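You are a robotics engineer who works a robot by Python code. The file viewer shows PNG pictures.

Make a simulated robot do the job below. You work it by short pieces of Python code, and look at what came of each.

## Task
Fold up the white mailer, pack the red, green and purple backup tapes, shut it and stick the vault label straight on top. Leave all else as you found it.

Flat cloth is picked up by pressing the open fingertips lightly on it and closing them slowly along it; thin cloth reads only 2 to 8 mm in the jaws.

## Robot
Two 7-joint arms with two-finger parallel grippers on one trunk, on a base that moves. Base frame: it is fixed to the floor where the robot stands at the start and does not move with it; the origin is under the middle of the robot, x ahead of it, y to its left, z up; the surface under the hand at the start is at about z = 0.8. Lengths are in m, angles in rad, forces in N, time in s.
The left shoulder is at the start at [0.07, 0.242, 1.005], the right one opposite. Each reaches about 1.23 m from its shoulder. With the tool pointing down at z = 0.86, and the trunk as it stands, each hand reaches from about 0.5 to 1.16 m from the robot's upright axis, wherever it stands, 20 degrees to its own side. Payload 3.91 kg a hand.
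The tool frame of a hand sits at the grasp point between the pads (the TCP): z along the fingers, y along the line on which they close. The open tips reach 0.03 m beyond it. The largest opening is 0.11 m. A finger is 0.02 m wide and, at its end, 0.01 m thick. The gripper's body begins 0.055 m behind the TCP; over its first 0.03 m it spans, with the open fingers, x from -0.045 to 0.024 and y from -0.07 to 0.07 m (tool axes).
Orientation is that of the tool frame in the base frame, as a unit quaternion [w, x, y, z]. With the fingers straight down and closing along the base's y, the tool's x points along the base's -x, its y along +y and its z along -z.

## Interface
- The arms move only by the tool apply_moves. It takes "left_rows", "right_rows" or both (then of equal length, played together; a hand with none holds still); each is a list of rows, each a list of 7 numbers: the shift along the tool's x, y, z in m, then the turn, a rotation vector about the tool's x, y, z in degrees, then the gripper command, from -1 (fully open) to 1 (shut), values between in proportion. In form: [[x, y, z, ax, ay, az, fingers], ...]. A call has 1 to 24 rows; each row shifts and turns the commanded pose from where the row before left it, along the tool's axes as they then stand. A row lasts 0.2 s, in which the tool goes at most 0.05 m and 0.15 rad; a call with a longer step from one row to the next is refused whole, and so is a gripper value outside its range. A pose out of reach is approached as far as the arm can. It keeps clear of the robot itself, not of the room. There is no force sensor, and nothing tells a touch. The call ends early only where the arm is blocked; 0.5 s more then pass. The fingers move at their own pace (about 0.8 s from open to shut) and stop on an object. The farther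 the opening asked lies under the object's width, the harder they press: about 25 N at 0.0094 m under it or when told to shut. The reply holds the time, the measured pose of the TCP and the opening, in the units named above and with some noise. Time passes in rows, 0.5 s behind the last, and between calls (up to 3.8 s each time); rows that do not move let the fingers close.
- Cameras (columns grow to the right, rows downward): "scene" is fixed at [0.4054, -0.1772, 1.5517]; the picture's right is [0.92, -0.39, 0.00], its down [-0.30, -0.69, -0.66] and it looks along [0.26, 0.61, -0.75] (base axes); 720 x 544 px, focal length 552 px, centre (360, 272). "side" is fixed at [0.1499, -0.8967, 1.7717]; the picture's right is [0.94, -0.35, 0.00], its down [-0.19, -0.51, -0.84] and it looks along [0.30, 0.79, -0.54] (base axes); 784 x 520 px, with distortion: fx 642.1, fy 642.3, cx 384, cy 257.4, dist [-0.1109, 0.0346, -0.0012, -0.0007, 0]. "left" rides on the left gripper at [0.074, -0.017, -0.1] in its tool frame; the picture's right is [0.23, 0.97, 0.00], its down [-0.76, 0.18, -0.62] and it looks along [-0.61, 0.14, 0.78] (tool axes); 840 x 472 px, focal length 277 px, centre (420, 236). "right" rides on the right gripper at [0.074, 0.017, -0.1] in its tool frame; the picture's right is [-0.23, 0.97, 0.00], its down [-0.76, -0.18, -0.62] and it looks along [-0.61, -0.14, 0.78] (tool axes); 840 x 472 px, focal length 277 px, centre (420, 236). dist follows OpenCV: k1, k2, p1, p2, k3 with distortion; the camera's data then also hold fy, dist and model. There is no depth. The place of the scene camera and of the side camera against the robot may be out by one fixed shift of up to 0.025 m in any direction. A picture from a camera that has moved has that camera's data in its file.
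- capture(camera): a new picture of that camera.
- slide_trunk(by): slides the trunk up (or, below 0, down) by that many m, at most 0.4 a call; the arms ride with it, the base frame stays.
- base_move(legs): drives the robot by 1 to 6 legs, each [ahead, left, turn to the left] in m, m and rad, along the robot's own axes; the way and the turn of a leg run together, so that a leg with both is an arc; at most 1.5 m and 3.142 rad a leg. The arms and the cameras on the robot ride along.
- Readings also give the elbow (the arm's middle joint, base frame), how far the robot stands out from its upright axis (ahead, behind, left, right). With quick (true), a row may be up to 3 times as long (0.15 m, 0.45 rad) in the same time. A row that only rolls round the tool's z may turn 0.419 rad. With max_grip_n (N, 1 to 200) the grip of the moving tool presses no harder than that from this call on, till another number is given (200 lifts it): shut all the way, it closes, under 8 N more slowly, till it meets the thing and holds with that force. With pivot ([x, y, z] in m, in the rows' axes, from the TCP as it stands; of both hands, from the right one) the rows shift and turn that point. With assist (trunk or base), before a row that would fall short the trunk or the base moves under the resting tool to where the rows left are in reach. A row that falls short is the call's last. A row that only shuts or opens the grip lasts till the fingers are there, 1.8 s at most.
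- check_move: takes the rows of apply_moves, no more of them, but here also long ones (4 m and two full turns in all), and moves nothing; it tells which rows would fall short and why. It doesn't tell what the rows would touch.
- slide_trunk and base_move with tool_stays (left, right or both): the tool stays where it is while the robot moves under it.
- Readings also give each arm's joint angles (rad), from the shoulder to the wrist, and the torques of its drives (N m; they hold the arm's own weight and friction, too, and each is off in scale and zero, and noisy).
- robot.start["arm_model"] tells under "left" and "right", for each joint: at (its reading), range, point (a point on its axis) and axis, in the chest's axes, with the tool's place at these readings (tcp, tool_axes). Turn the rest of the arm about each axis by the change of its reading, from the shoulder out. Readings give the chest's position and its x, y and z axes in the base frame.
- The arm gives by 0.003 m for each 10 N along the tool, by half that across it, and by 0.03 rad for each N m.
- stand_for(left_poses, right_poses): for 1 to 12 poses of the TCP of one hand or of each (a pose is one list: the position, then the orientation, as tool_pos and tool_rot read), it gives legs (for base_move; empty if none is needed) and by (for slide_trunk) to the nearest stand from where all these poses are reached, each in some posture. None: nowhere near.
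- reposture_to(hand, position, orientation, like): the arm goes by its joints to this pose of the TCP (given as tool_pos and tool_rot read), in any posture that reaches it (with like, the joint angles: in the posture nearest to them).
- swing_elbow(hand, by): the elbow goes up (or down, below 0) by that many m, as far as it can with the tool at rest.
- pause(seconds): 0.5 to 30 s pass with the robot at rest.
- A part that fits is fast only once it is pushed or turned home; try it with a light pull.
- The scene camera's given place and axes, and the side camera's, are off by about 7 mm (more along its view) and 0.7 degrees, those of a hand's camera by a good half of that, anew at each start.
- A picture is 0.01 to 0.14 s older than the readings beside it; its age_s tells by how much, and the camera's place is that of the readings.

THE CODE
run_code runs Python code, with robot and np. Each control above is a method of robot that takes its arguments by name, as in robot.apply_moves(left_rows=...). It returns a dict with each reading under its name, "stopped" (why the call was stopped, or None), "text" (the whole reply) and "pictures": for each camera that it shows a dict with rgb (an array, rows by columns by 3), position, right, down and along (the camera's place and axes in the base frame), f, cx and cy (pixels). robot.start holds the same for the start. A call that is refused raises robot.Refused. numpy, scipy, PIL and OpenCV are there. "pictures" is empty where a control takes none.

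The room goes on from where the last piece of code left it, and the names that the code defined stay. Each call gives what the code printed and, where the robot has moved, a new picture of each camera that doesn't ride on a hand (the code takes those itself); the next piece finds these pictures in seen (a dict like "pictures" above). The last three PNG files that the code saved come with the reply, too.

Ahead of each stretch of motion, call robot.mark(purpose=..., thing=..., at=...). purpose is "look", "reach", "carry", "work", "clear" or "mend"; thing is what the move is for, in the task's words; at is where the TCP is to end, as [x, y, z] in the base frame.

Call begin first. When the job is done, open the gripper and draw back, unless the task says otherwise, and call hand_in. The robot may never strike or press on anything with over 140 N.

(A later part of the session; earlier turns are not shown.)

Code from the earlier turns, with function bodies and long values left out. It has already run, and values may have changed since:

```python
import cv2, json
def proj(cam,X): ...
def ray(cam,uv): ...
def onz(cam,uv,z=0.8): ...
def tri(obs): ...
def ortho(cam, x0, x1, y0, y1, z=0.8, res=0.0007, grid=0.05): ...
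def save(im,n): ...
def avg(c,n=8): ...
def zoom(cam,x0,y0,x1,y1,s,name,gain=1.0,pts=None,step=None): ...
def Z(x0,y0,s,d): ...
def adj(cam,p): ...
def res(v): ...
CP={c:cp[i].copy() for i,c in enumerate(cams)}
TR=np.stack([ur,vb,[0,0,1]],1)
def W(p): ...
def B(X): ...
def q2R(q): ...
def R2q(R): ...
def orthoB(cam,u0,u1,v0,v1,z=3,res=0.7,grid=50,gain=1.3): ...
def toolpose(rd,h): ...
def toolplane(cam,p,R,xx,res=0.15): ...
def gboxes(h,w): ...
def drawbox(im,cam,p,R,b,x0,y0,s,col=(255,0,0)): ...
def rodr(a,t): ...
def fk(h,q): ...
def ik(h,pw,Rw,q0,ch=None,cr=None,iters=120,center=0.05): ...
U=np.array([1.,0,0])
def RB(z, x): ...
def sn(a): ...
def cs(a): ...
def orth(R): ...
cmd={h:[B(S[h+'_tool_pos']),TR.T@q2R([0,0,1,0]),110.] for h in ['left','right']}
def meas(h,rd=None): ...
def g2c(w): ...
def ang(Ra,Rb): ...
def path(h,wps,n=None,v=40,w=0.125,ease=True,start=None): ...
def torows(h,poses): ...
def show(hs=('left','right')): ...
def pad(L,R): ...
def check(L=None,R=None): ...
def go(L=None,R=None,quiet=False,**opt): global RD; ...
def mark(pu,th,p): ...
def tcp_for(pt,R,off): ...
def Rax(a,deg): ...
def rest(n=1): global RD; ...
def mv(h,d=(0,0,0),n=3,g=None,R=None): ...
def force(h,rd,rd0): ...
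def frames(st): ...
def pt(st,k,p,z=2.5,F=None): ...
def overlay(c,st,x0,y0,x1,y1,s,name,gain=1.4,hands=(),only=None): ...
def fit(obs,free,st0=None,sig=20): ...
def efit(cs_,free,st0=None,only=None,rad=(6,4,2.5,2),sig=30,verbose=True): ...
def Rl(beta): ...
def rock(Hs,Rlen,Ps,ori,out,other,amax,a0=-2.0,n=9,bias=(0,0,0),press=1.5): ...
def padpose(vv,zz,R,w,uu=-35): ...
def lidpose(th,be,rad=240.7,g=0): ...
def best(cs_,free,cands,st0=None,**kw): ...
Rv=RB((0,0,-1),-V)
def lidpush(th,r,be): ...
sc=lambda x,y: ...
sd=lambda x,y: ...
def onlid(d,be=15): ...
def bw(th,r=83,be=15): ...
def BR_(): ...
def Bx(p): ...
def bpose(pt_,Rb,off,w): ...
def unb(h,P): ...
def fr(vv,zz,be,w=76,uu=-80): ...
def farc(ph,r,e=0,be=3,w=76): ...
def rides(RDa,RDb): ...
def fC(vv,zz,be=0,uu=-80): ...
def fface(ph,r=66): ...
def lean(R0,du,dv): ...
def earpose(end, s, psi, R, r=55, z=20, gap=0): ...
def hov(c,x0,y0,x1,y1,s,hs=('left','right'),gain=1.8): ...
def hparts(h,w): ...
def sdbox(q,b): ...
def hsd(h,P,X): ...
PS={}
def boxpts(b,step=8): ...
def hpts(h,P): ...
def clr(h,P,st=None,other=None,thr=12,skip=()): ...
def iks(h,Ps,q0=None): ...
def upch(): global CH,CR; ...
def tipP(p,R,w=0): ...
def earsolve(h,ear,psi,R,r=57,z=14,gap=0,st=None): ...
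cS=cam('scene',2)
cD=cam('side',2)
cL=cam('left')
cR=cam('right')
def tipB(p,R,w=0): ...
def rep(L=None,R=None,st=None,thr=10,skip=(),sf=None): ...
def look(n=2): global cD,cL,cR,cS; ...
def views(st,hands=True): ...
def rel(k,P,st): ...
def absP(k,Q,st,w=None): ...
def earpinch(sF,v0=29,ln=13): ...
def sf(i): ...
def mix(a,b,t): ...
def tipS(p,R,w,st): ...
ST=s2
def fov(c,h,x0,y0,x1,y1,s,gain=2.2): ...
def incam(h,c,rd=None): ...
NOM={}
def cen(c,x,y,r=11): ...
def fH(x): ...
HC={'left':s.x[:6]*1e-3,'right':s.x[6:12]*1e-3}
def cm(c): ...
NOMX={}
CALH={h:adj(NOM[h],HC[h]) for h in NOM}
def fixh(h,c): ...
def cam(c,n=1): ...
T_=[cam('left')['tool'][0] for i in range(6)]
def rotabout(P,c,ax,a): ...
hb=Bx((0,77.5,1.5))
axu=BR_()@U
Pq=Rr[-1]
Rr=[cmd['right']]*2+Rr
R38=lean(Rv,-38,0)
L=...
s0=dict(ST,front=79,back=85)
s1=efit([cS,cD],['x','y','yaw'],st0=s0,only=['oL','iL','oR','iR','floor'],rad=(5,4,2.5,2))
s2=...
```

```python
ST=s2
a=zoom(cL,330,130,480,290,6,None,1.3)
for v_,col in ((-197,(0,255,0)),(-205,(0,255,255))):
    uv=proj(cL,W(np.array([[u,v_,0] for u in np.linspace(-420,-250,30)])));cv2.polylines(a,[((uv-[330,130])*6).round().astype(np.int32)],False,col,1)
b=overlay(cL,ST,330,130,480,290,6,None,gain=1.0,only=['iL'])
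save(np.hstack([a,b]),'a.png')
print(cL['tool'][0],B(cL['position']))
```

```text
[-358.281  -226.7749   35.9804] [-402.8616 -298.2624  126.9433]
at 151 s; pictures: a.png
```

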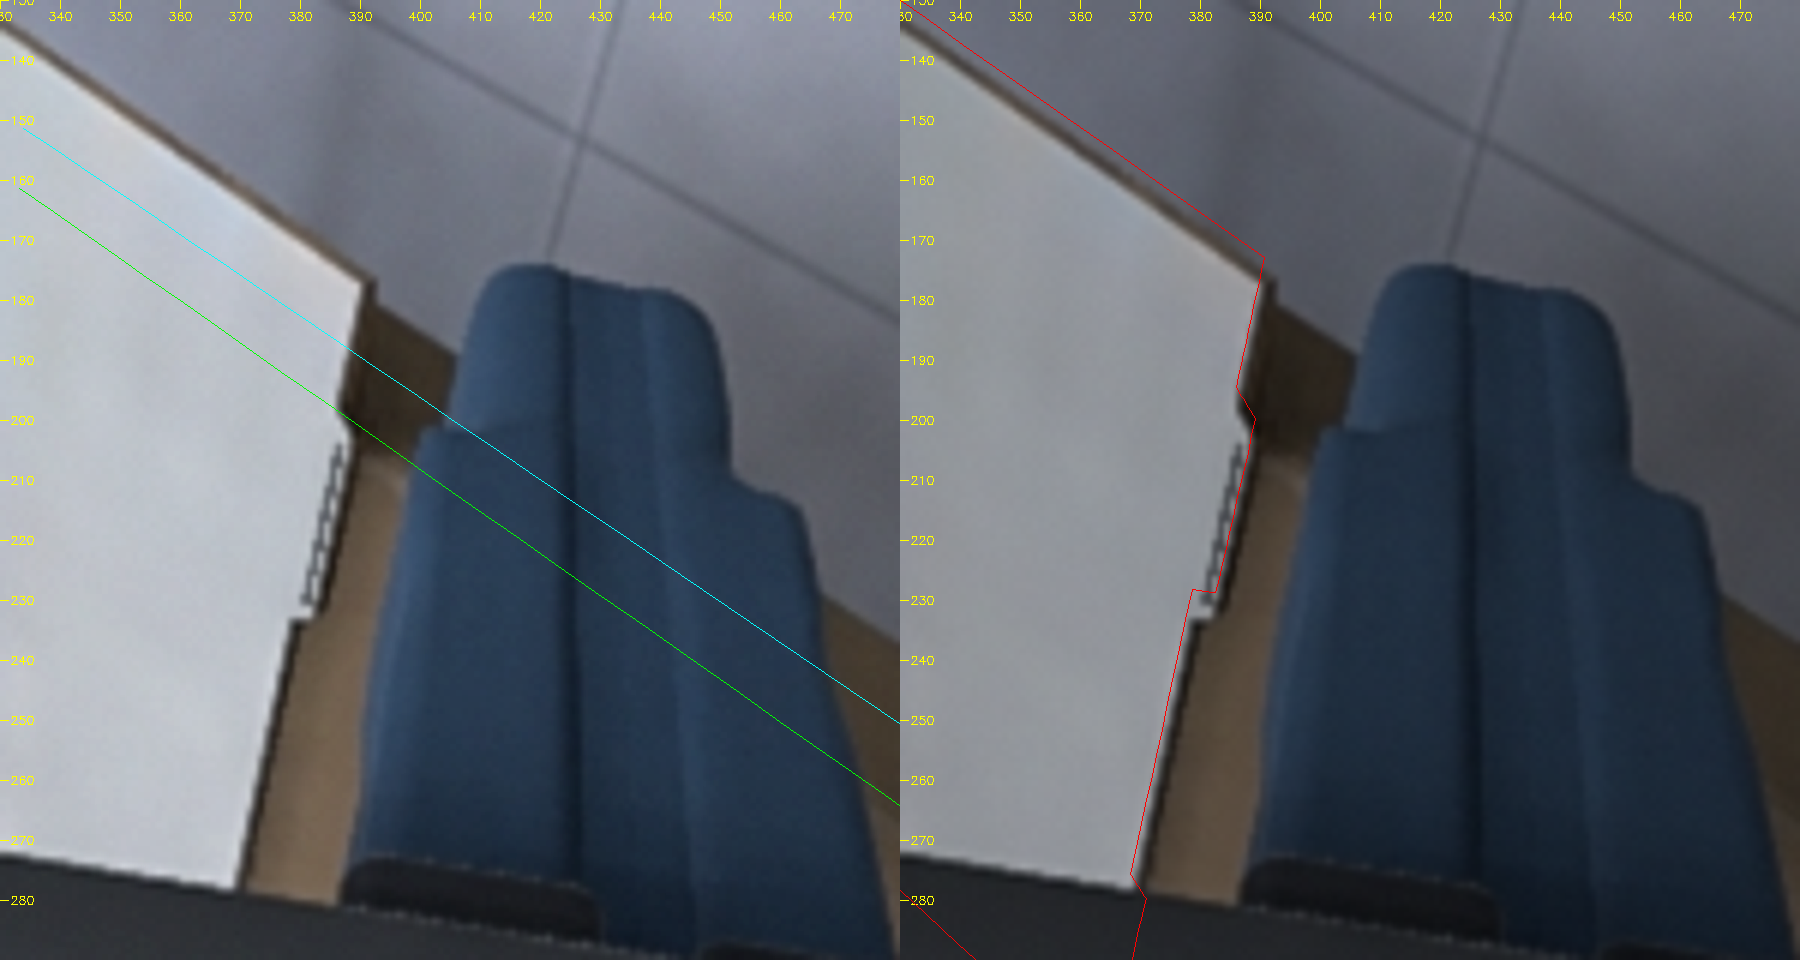

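```python
def hparts(h,w):
    s=1 if h=='right' else -1
    P={}
    for sg,nm in ((1,'+'),(-1,'-')):
        a,b=sorted([sg*w/2,sg*(w/2+10)]); P['tip'+nm]=(-10,10,a,b,1,30)
        a,b=sorted([sg*w/2,sg*(w/2+14.5)]); P['fin'+nm]=(-10,10,a,b,-55,1)
    P['rail']=(-24,24,-57,57,-77,-55);P['body']=(-24,24,-70,70,-105,-76);P['sbox']=(-46,-24,-19,19,-106,-64)
    P['cam']=(60,94,s*17-17,s*17+17,-124,-90);P['stalk']=(24,70,s*12-10,s*12+10,-135,-105)
    return P
def sidepose(h,sg,al,lam,s,vb,gap=0,st=None):
    """closed fingers under the side flap (sg -1 left) raised by al; s = reach past its edge"""
    st=dict(st or ST);k='L' if sg<0 else 'R';st['o'+k]=al;st['s'+k]=0;st['i'+k]=0
    X=pt(st,'i'+k,PS['i'+k][np.abs(PS['i'+k][:,0])<=304.6],z=1.5)
    f=np.array([sg*cs(al),0,sn(al)]);m=np.array([-sg*sn(al),0,cs(al)]);R=lean(Rv,sg*lam,0);a=-R[:,2];n=np.array([-sg*cs(lam),0,sn(lam)])
    c=np.array([sg*120,vb,1.5])+184.5*f-1.5*m-10*n-s*a
    d=lambda t:min(v.min() for kk,v in hsd(h,tipB(c-t*n,R),X).items())-1.5
    t=25
    while d(t)>gap and t>-5: t-=0.25
    return tipB(c-t*n,R),st
K1=[]
for al,lam,s_,vb,gap in [(0,38,18,-62.5,8),(0,38,17,-62.5,0),(9,38,17,-61,0),(20,38,17,-54,0),(33,38,18,-46,0),(46,36,21,-36,0),(60,30,28,-24,0),(75,18,36,-10,0),(89,4,42,-1,0)]:
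    P,s=sidepose('left',-1,al,lam,s_,vb,gap);K1.append(P);print(al,(P[0]+30*P[1][:,2]).round(1),clr('left',P,s,other=meas('right'),thr=14))
Rz=lean(Rv,0,0)
K2=[tipB((-131,0,138),lean(Rv,-2,0),26),tipB((-124,0,128),Rz,58),tipB((-109,0,114),Rz,58),tipB((-103,0,102),Rz,58)]
L=path('left',[K1[0]],n=3)
L+=path('left',K1[1:]+K2,n=21,v=30,w=0.1,start=L[-1])
rep(L,None,thr=7,skip=('iL','sL','oL'));check(L)
```

```text
0 [-309.9 -209.1  -25.6] ['iL/tip- 5.2', 'table 6.3']
0 [-304.3 -209.1  -19.9] ['iL/tip- -2.0', 'table 12.0']
9 [-302.  -207.6    9.2] ['iL/tip- -2.5']
20 [-293.2 -200.7   43.6] ['iL/tip- -2.1']
33 [-274.2 -192.8   80.4] ['iL/tip- -1.2']
46 [-246.8 -183.   110.3] ['iL/tip- -0.5']
60 [-213.4 -171.2  129.3] ['iL/fin- -0.5']
75 [-173.7 -157.4  140.5] ['iL/fin- -0.1']
89 [-138.3 -148.6  143. ] ['iL/fin- -0.1']
0 L [-329. -219.    1.] w0 []
1 L [-320. -214.  -12.] w0 []
2 L [-310. -209.  -26.] w0 ['table 6.3']
3 L [-304. -209.  -18.] w0 []
4 L [-303. -208.    1.] w0 []
5 L [-300. -206.   21.] w0 []
6 L [-294. -202.   40.] w0 []
7 L [-287. -198.   58.] w0 []
8 L [-278. -194.   75.] w0 []
9 L [-267. -190.   90.] w0 []
10 L [-254. -185.  104.] w0 []
11 L [-240. -180.  116.] w0 []
12 L [-224. -175.  125.] w0 []
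13 L [-209. -170.  131.] w0 []
14 L [-196. -165.  135.] w0 []
15 L [-183. -160.  139.] w0 []
16 L [-172. -157.  141.] w0 []
17 L [-162. -154.  142.] w0 []
18 L [-153. -152.  143.] w0 []
19 L [-144. -150.  143.] w0 []
20 L [-134. -148.  139.] w22 []
21 L [-122. -148.  124.] w58 []
22 L [-108. -148.  110.] w58 []
23 L [-105. -148.  102.] w58 []
every row is in reach
at 151 s; pictures: scene, side
```

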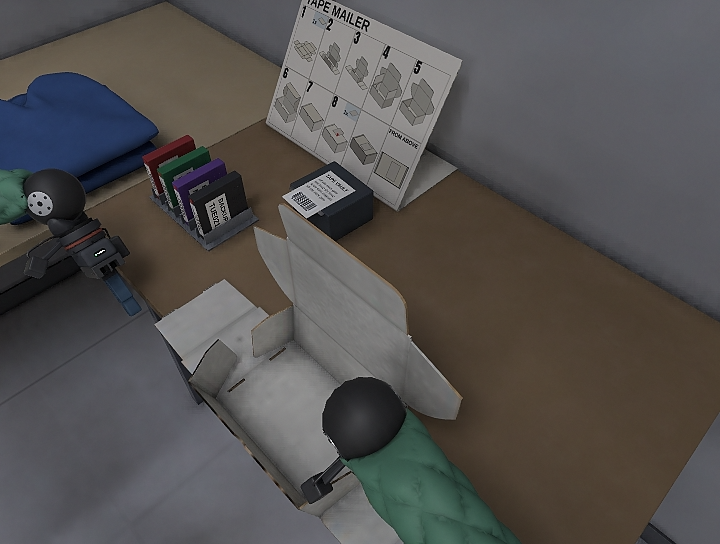

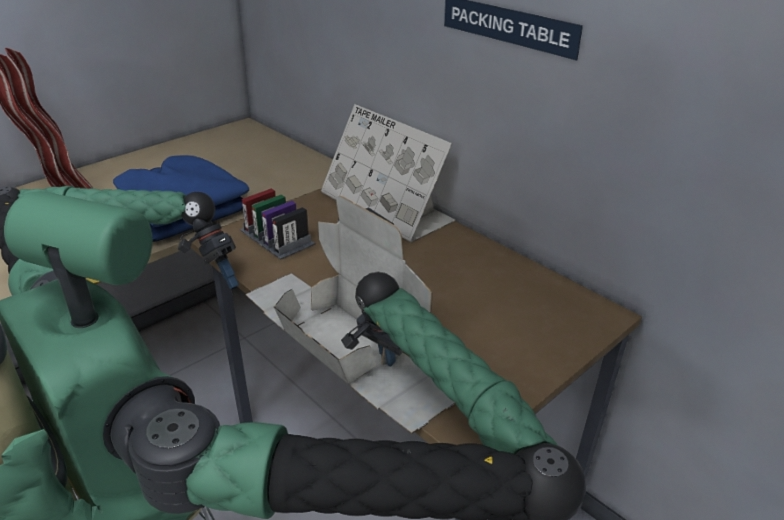

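```python
K1=[sidepose('left',-1,al,lam,s_,vb,gap)[0] for al,lam,s_,vb,gap in [(0,38,18,-64,8),(0,38,17,-63.7,0),(10,38,17,-63.5,0),(21,38,17,-56,0),(33,38,18,-47,0),(46,36,21,-36,0),(60,30,28,-24,0),(75,18,36,-10,0),(89,4,42,0,0)]]
L=path('left',[K1[0]],n=3);L+=[L[-1]]
L+=path('left',K1[1:],n=18,v=26,w=0.125,start=L[-1])
mark('work','raise the left side wall of the mailer',L[-1][0])
go(L)
look(2)
s0=dict(ST,oL=86,iL=3,sL=3,eFL=88,eBL=88)
os_=best([cS,cD],['front'],[dict(front=f) for f in (62,68,74)],st0=s0,only=['front','eFR'])
s2=efit([cS,cD,cL],['oL','sL'],st0=os_[1],only=['oL','iL'])
views(s2)
```

```text
t 156.5
left at [-140.6 -149.6  173.7] err [-0.15 -2.01  0.77] rot err [ 0.01  0.27 -0.09] w 0.0 q [-0.67  2.44  0.91  2.22  2.14 -1.14  1.18] elbow [-584. -359.  527.]
right at [ 126.  -122.4   35.1] err [-1.32  0.61  4.7 ] rot err [-1.28 -0.03 -0.64] w 2.7 q [ 1.57  0.89 -1.51  2.31 -1.74  1.53 -1.86] elbow [ 623. -280.  198.]
{'front': 73.0} [43, 65] med 0.74
{'front': 73.0} [44, 65] med 0.72
{'front': 73.0} [43, 65] med 0.73
{'oL': 88.9, 'sL': -1.2} [30, 57, 66] med 0.68
at 157 s; pictures: scene, side, a.png, b.png
```

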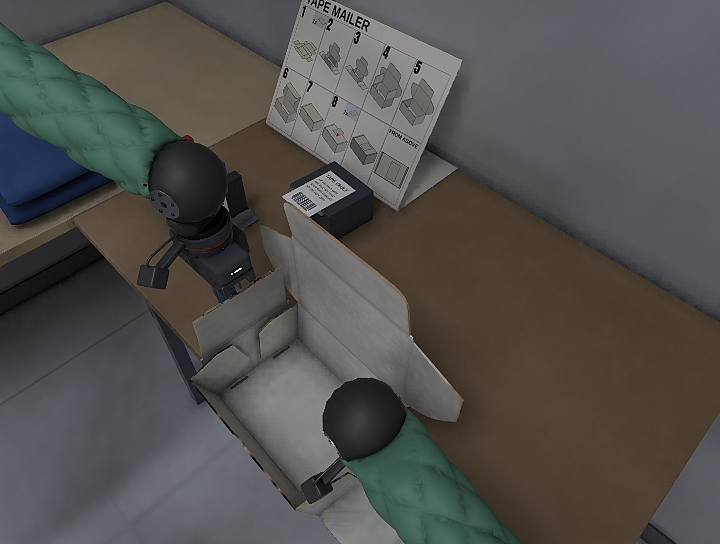

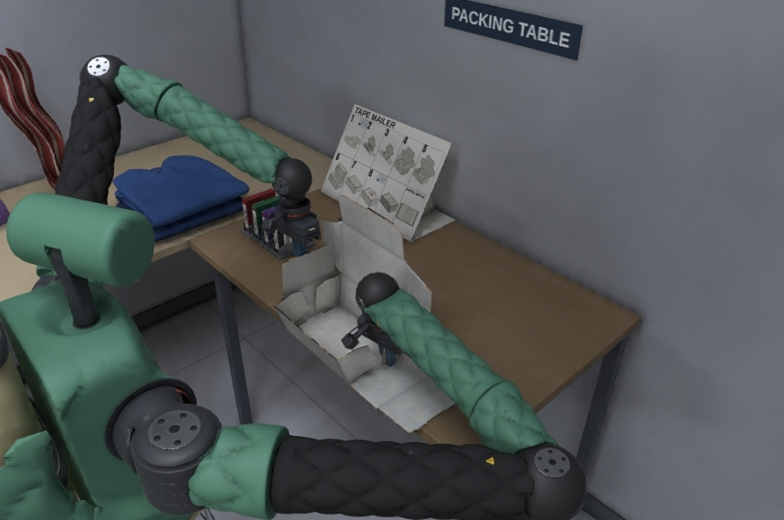

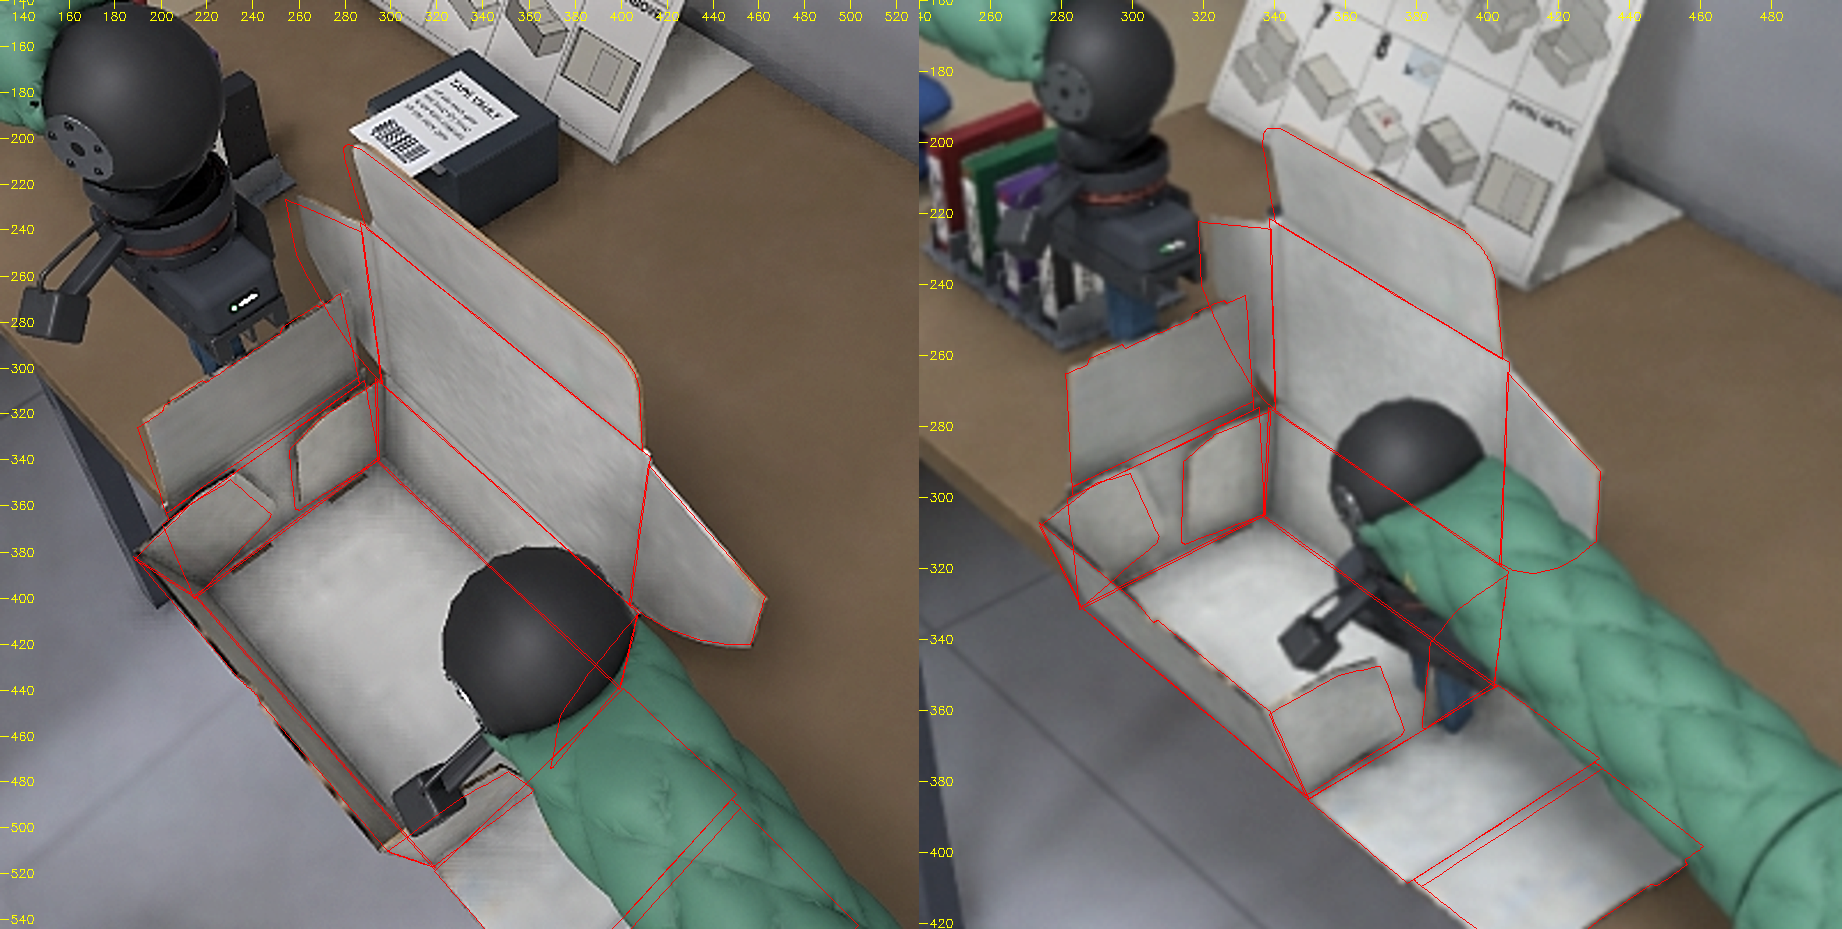

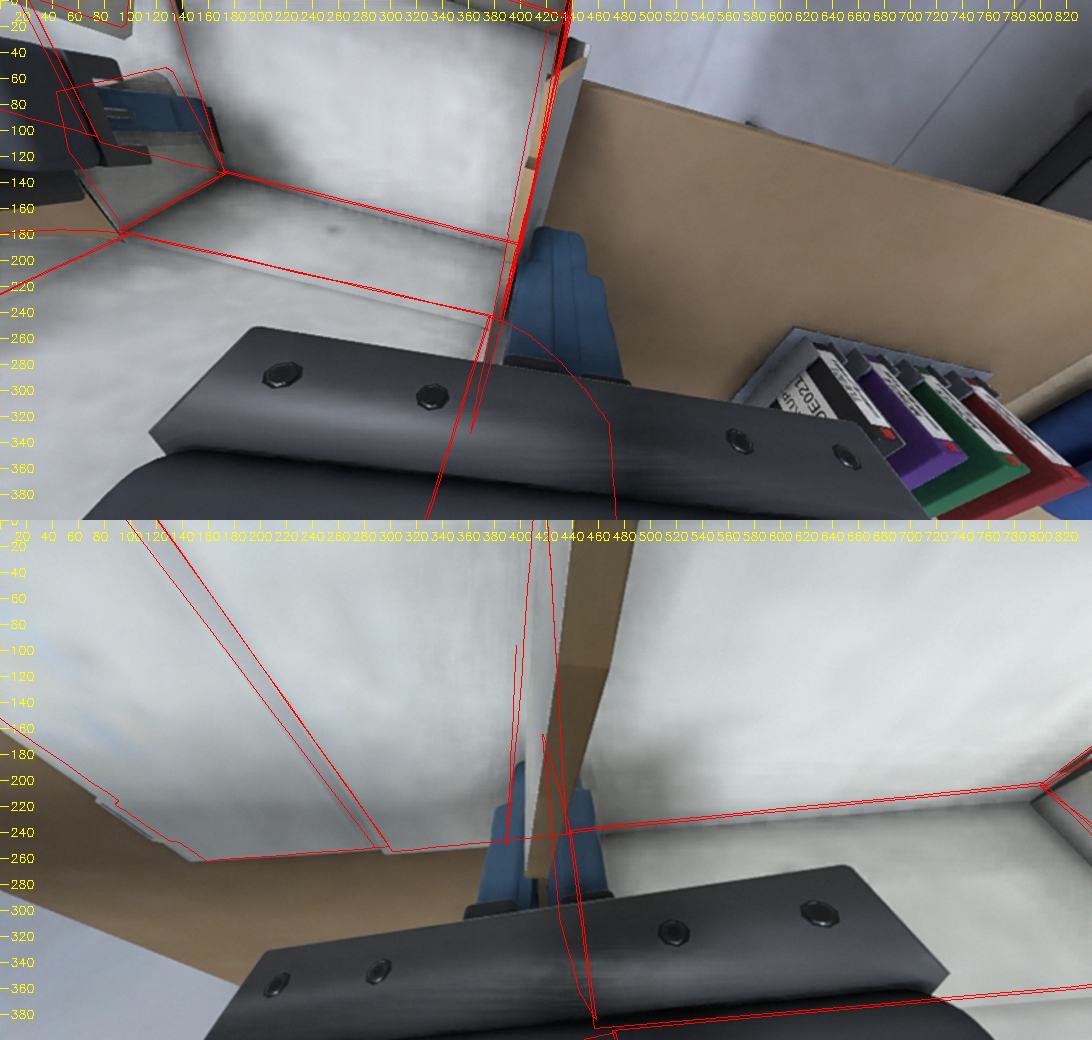

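```python
s2.update(oL=86,sL=4,iL=3)
s3=efit([cS,cD,cR],['x','y','yaw'],st0=s2,only=['oR','iR','lid','dR','dL','back','floor'],rad=(6,4,3,2))
s3=efit([cS,cD],['front','oL','sL'],st0=s3,only=['front','eFR','iL','oL'],rad=(5,3,2))
ST=s3
def near(st,name='a.png',box=(170,255,320,425),boxD=(265,230,355,345)):
    x0,y0,x1,y1=box;s=900/(y1-y0)
    a=np.hstack([overlay(cS,st,*box,s,None,gain=1.6),zoom(cS,*box,s,None,1.6)]);save(a,name)
near(ST)
save(np.hstack([overlay(cL,ST,330,0,520,290,3.2,None,gain=1.3),zoom(cL,330,0,520,290,3.2,None,1.3)]),'b.png')
```

```text
{'x': -1.8, 'y': -144.4, 'yaw': -1.7} [126, 132, 5] med 0.49
{'front': 70.1, 'oL': 92.6, 'sL': -8.4} [108, 136] med 0.68
at 157 s; pictures: a.png, b.png
```

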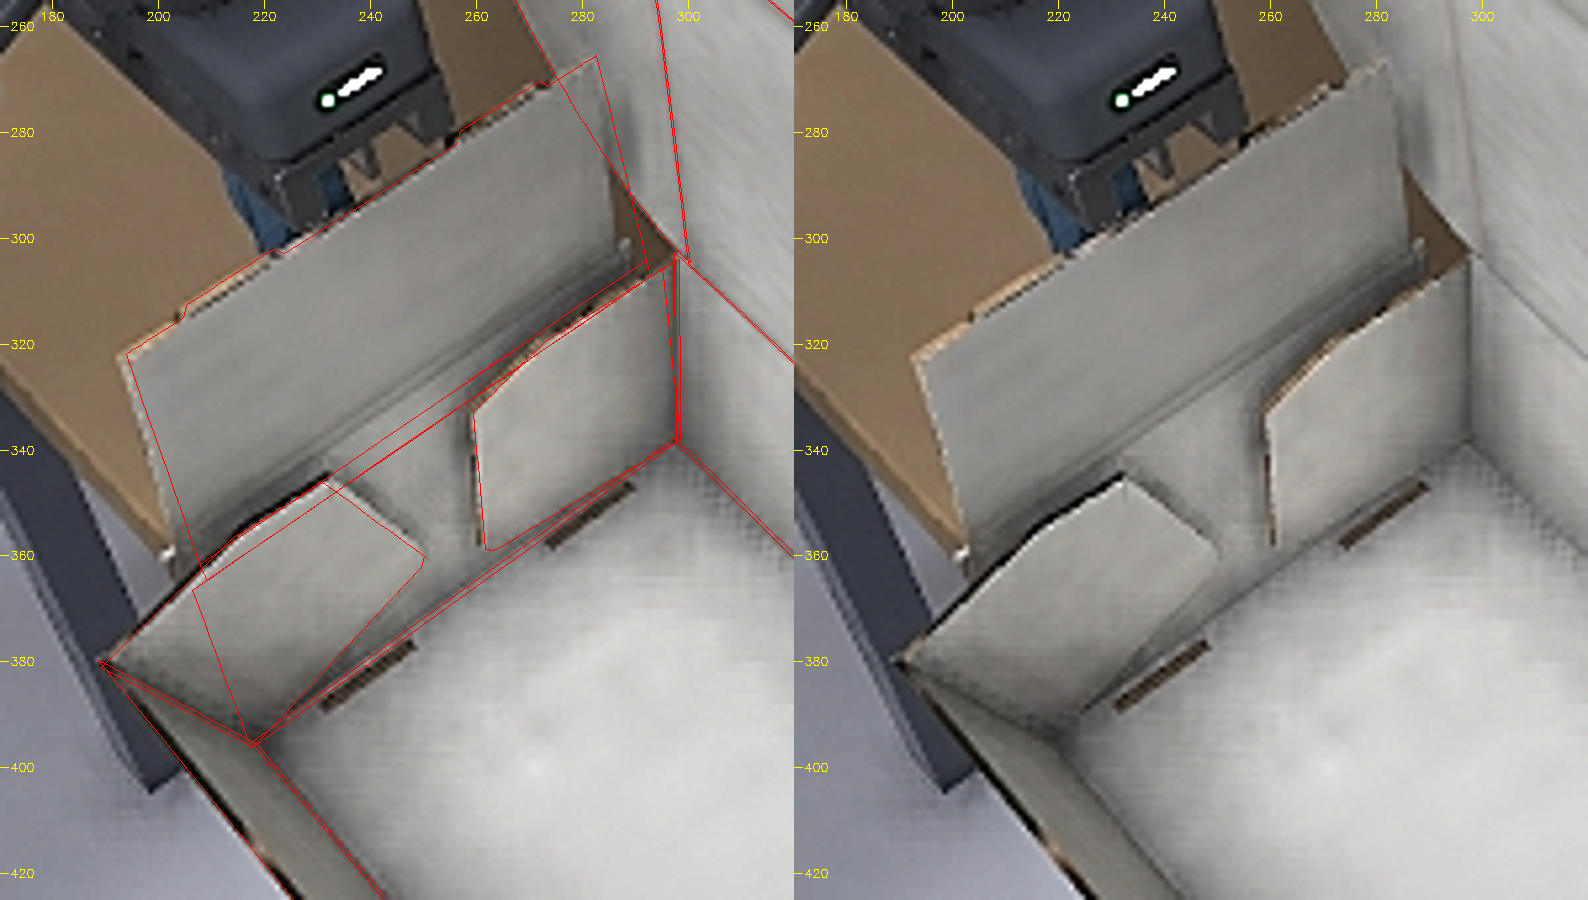

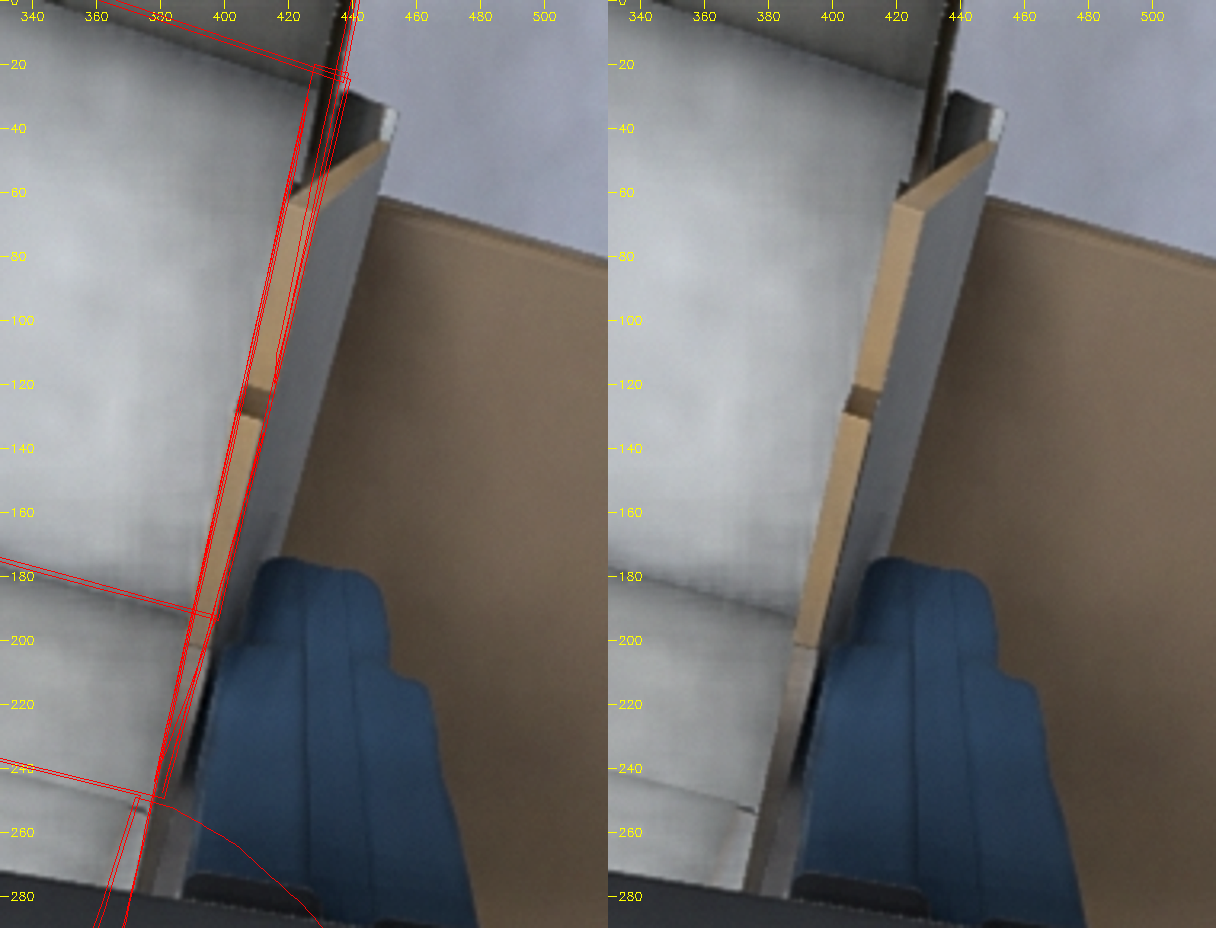

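```python
ST.update(x=-1.0,y=-143.8,oL=83,sL=6,iL=5)
K2=[tipB((-131,0,139),lean(Rv,-2.5,0),14),tipB((-127,0,134),lean(Rv,-1,0),36),tipB((-121,0,126),Rz,58),tipB((-110,0,115),Rz,58),tipB((-104,0,106),Rz,58),tipB((-102,0,101),Rz,58)]
L=[unb('left',k) for k in K2]
mark('work','fold the left inner wall over the ears',L[-1][0])
go(L)
look(2)
s0=dict(ST,oL=90,sL=60,iL=20,eFL=92,eBL=90)
near(s0,box=(170,280,330,440))
save(np.hstack([overlay(cL,s0,200,0,620,300,2.2,None,gain=1.3),zoom(cL,200,0,620,300,2.2,None,1.3)]),'b.png')
```

```text
t 158.2
left at [-103.7 -141.8  132.5] err [-1.35 -2.08  2.8 ] rot err [0.05 0.22 0.13] w 56.3 q [-0.82  2.52  1.    2.2   2.03 -1.19  1.29] elbow [-549. -298.  498.]
right at [ 126.5 -122.7   35.1] err [-0.89  0.33  4.7 ] rot err [-1.19 -0.27 -0.67] w 2.7 q [ 1.57  0.89 -1.51  2.31 -1.74  1.53 -1.87] elbow [ 623. -279.  200.]
at 158 s; pictures: scene, side, a.png, b.png
```

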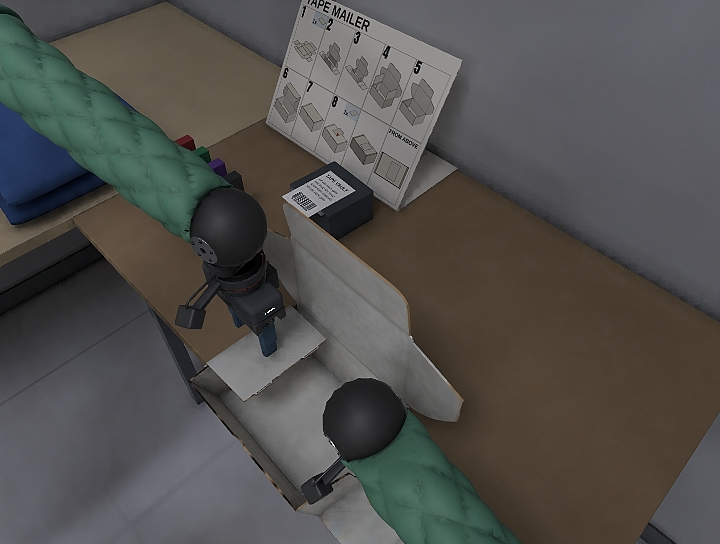

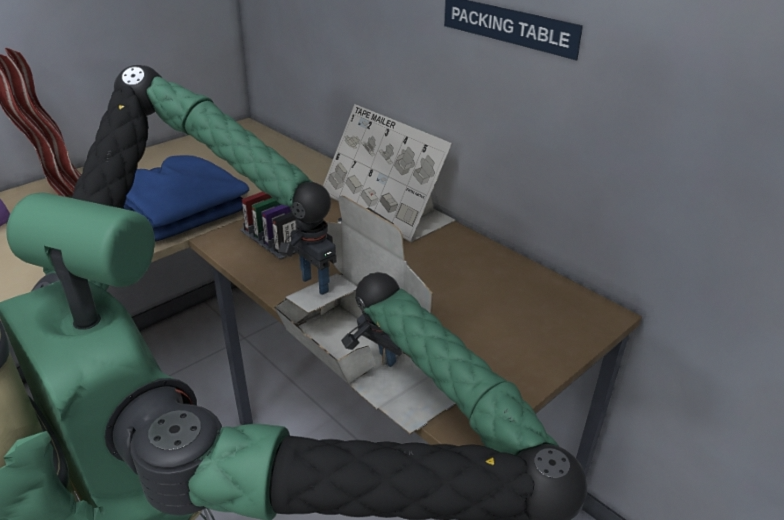

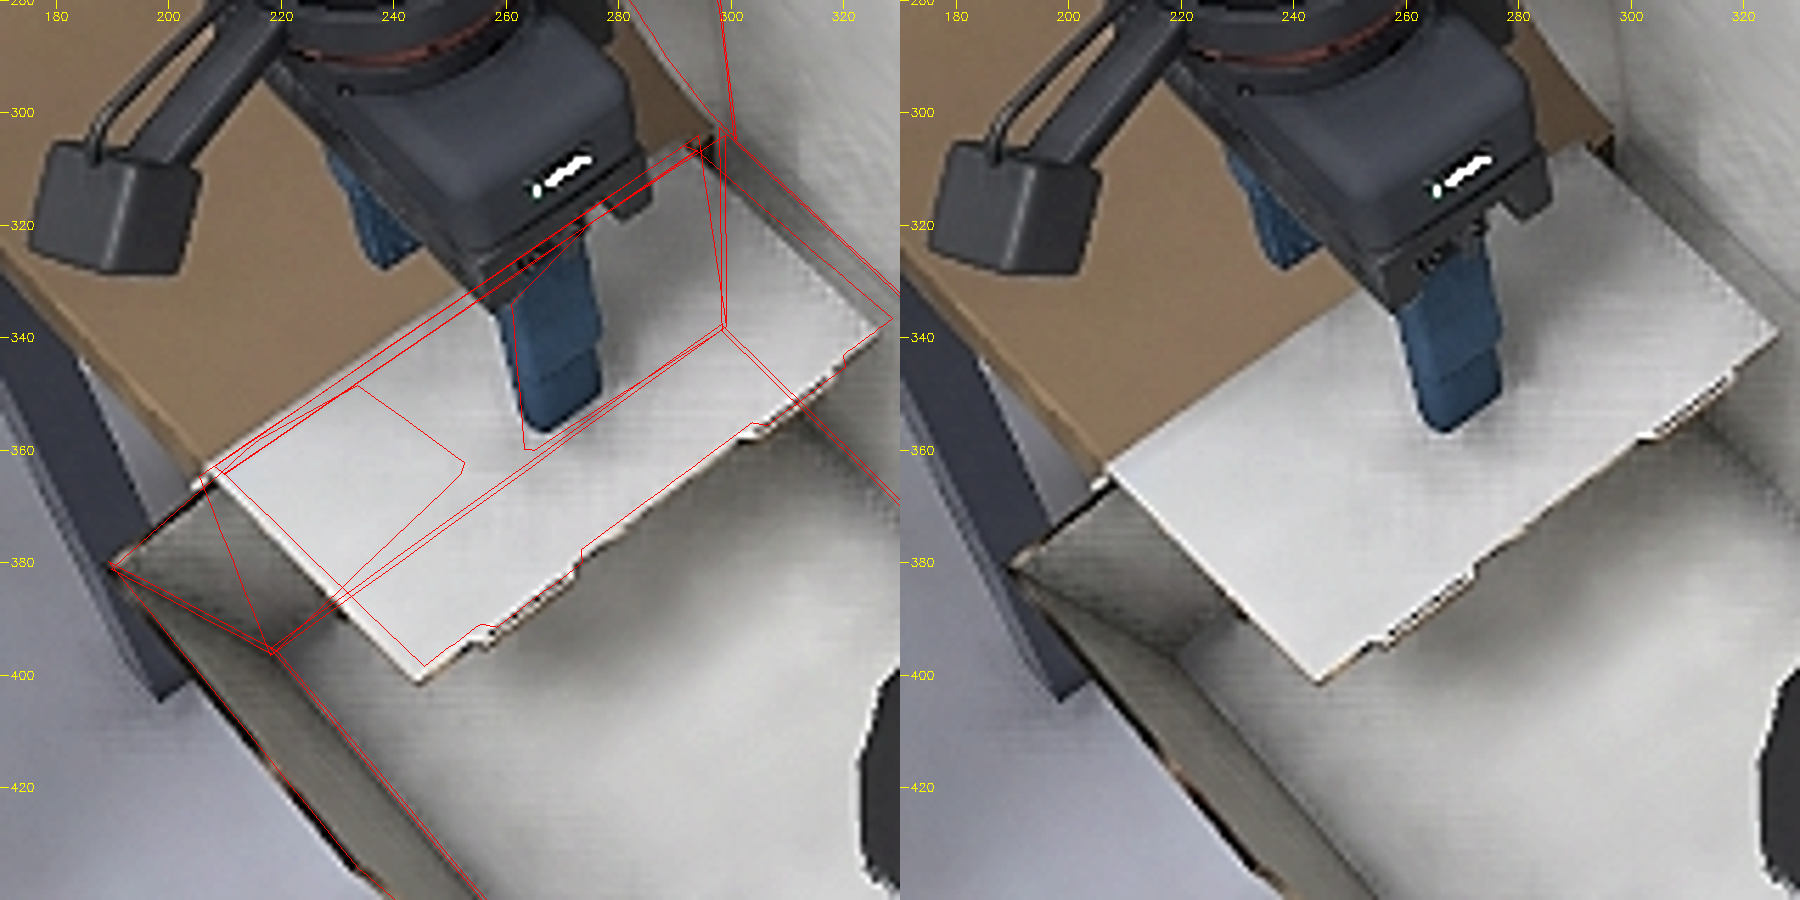

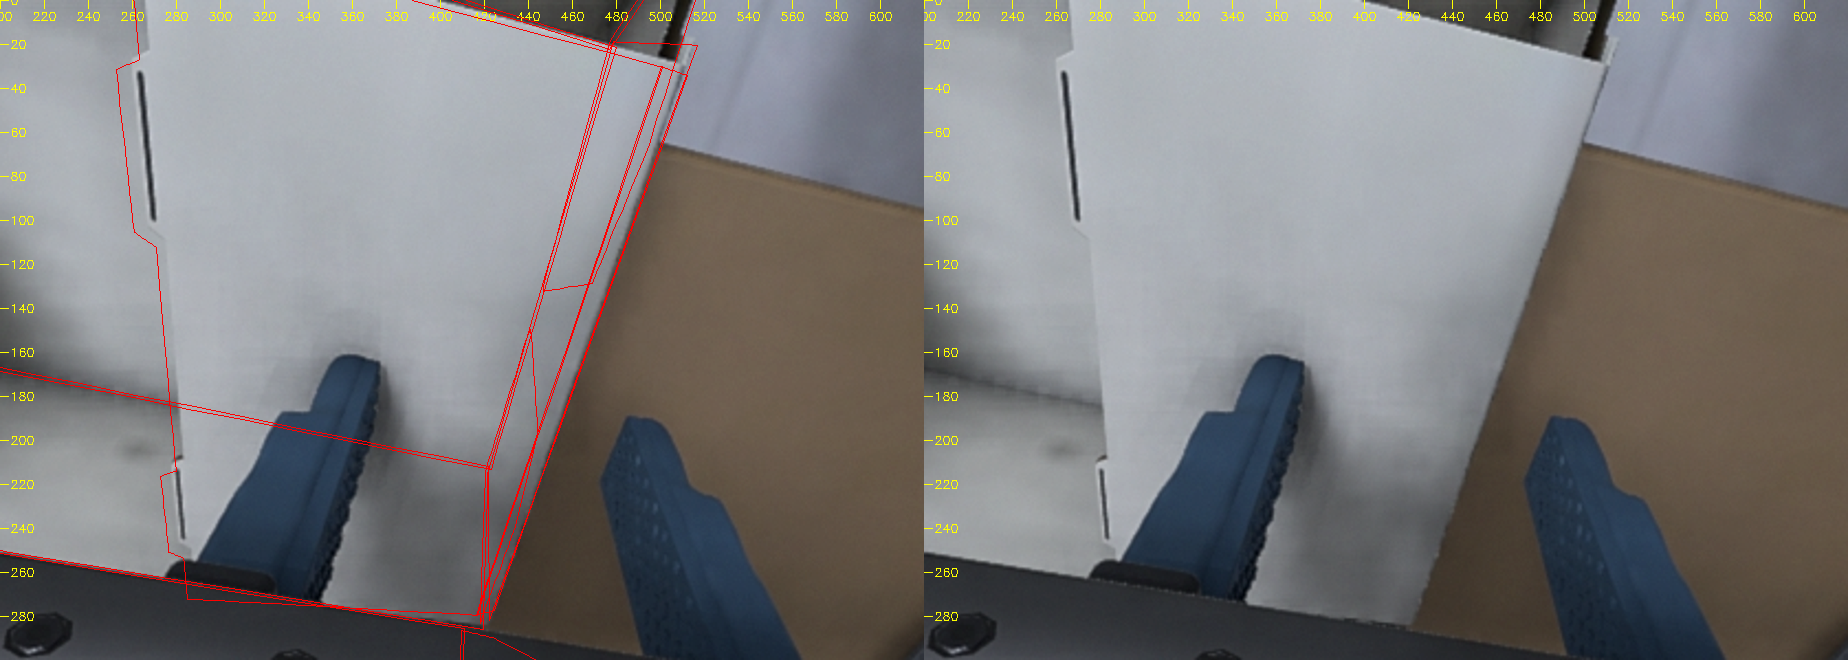

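```python
K3=[(-101.5,94,58),(-99.5,82,58),(-97.5,68,58),(-96.5,55,58),(-101,45,58),(-106.5,37,46),(-111,31,35),(-114.5,27,26),(-116.3,25,19),(-116.8,24,15),(-116.8,24,15)]
L=[unb('left',tipB((u,0,z),Rz,w_)) for u,z,w_ in K3]
mark('work','fold the left inner wall down over the ears',L[-1][0])
go(L)
look(3)
s0=dict(ST,oL=90,sL=70,iL=107,eFL=90,eBL=90)
near(s0,box=(170,280,330,440))
save(np.hstack([overlay(cL,s0,200,0,620,300,2.2,None,gain=1.5),zoom(cL,200,0,620,300,2.2,None,1.5)]),'b.png')
save(zoom(cR,560,0,840,260,4,None,1.5),'c.png')
```

```text
STOPPED stopped in row 5 (left hand): the arm was blocked; the commanded pose is now the measured one
clock: 159.4
left_tool_pos: [0.4501, 0.2731, 0.9249]
left_tool_rot: [0.003, -0.167, 0.986, -0.017]
left_width: 0.0539
left_joint angles: [-0.84, 2.503, 1.012, 2.203, 2.014, -1.164, 1.283]
left_joint torques: [26.4, 11.63, 11.63, -5.32, -0.37, 0.51, -0.36]
left_elbow: [0.1353, 0.6343, 1.2865]
right_tool_pos: [0.5492, 0.0656, 0.8348]
right_tool_rot: [0.097, -0.253, 0.962, 0.037]
right_width: 0.0027
right_joint angles: [1.567, 0.888, -1.506, 2.302, -1.728, 1.534, -1.874]
right_joint torques: [32.75, 4.0, 8.9, 1.73, -0.81, -0.35, 0.0]
right_elbow: [0.5793, -0.4551, 1.0009]
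left joints allow a turn about the tool's z of: [4.363, -1.745]
trunk travel left (down, up): [-0.446, 0.494]
robot x, y, heading: [-0.0652, -0.0184, 0.368]
stands out: [0.637, 0.27, 0.634, 0.72]
chest position: [-0.0546, -0.0141, 0.999]
chest axes: [[0.9328, 0.3603, -0.0079], [-0.3603, 0.9328, 0.0001], [0.0074, 0.0028, 1.0]]
stopped in row 5 (left hand): the arm was blocked; the commanded pose is now the measured one
left at [-100.1 -135.7  124.9] err [17.02  3.59 72.2 ] rot err [-0.05 -1.98 -0.34] w 53.9 q [-0.84  2.5   1.01  2.2   2.01 -1.16  1.28] elbow [-551. -298.  486.]
right at [ 129.2 -118.7   34.8] err [1.84 4.31 4.4 ] rot err [-1.63  0.03 -0.87] w 2.7 q [ 1.57  0.89 -1.51  2.3  -1.73  1.53 -1.87] elbow [ 625. -280.  201.]
Traceback (most recent call last):
  File "code87", line 5, in <module>
    go(L)
    ~~^^^
  File "code9", line 60, in go
    print('STOPPED',RD['stopped']); print(RD['text']); show(); raise RuntimeError('stopped')
                                                               ^^^^^^^^^^^^^^^^^^^^^^^^^^^^^
RuntimeError: stopped
at 160 s; pictures: scene, side
```

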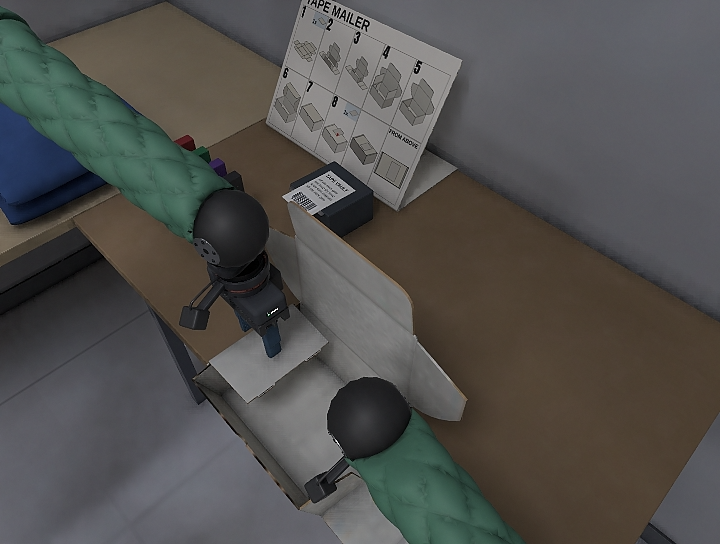

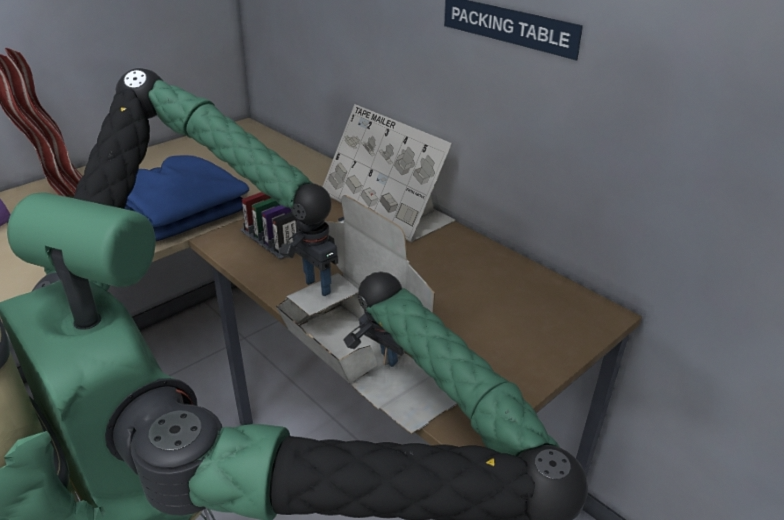

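```python
look(4)
print(cL['tool'][0],cR['tool'][0])
s0=dict(ST,oL=90,sL=60,iL=30,eFL=92,eBL=90)
s1=efit([cS,cD],['x','y','yaw'],st0=s0,only=['oR','iR','lid','dR','dL','back','tuck'],rad=(6,4,3,2))
s1=efit([cS,cD],['front'],st0=s1,only=['front','eFR'],rad=(5,3,2))
near(s1,box=(170,280,330,440))
save(np.hstack([overlay(cL,s1,200,0,620,300,2.2,None,gain=1.3),zoom(cL,200,0,620,300,2.2,None,1.3)]),'b.png')
save(np.hstack([zoom(cR,560,0,840,300,3,None,1.5),zoom(cD,268,255,368,345,10,None,1.5)]),'c.png')
```

```text
[ -98.8704 -136.2466  126.0876] [ 128.4446 -118.8733   34.3701]
{'x': 0.3, 'y': -141.1, 'yaw': -1.8} [124, 103] med 0.52
{'front': 69.8} [66, 71] med 0.51
at 160 s; pictures: a.png, b.png, c.png
```

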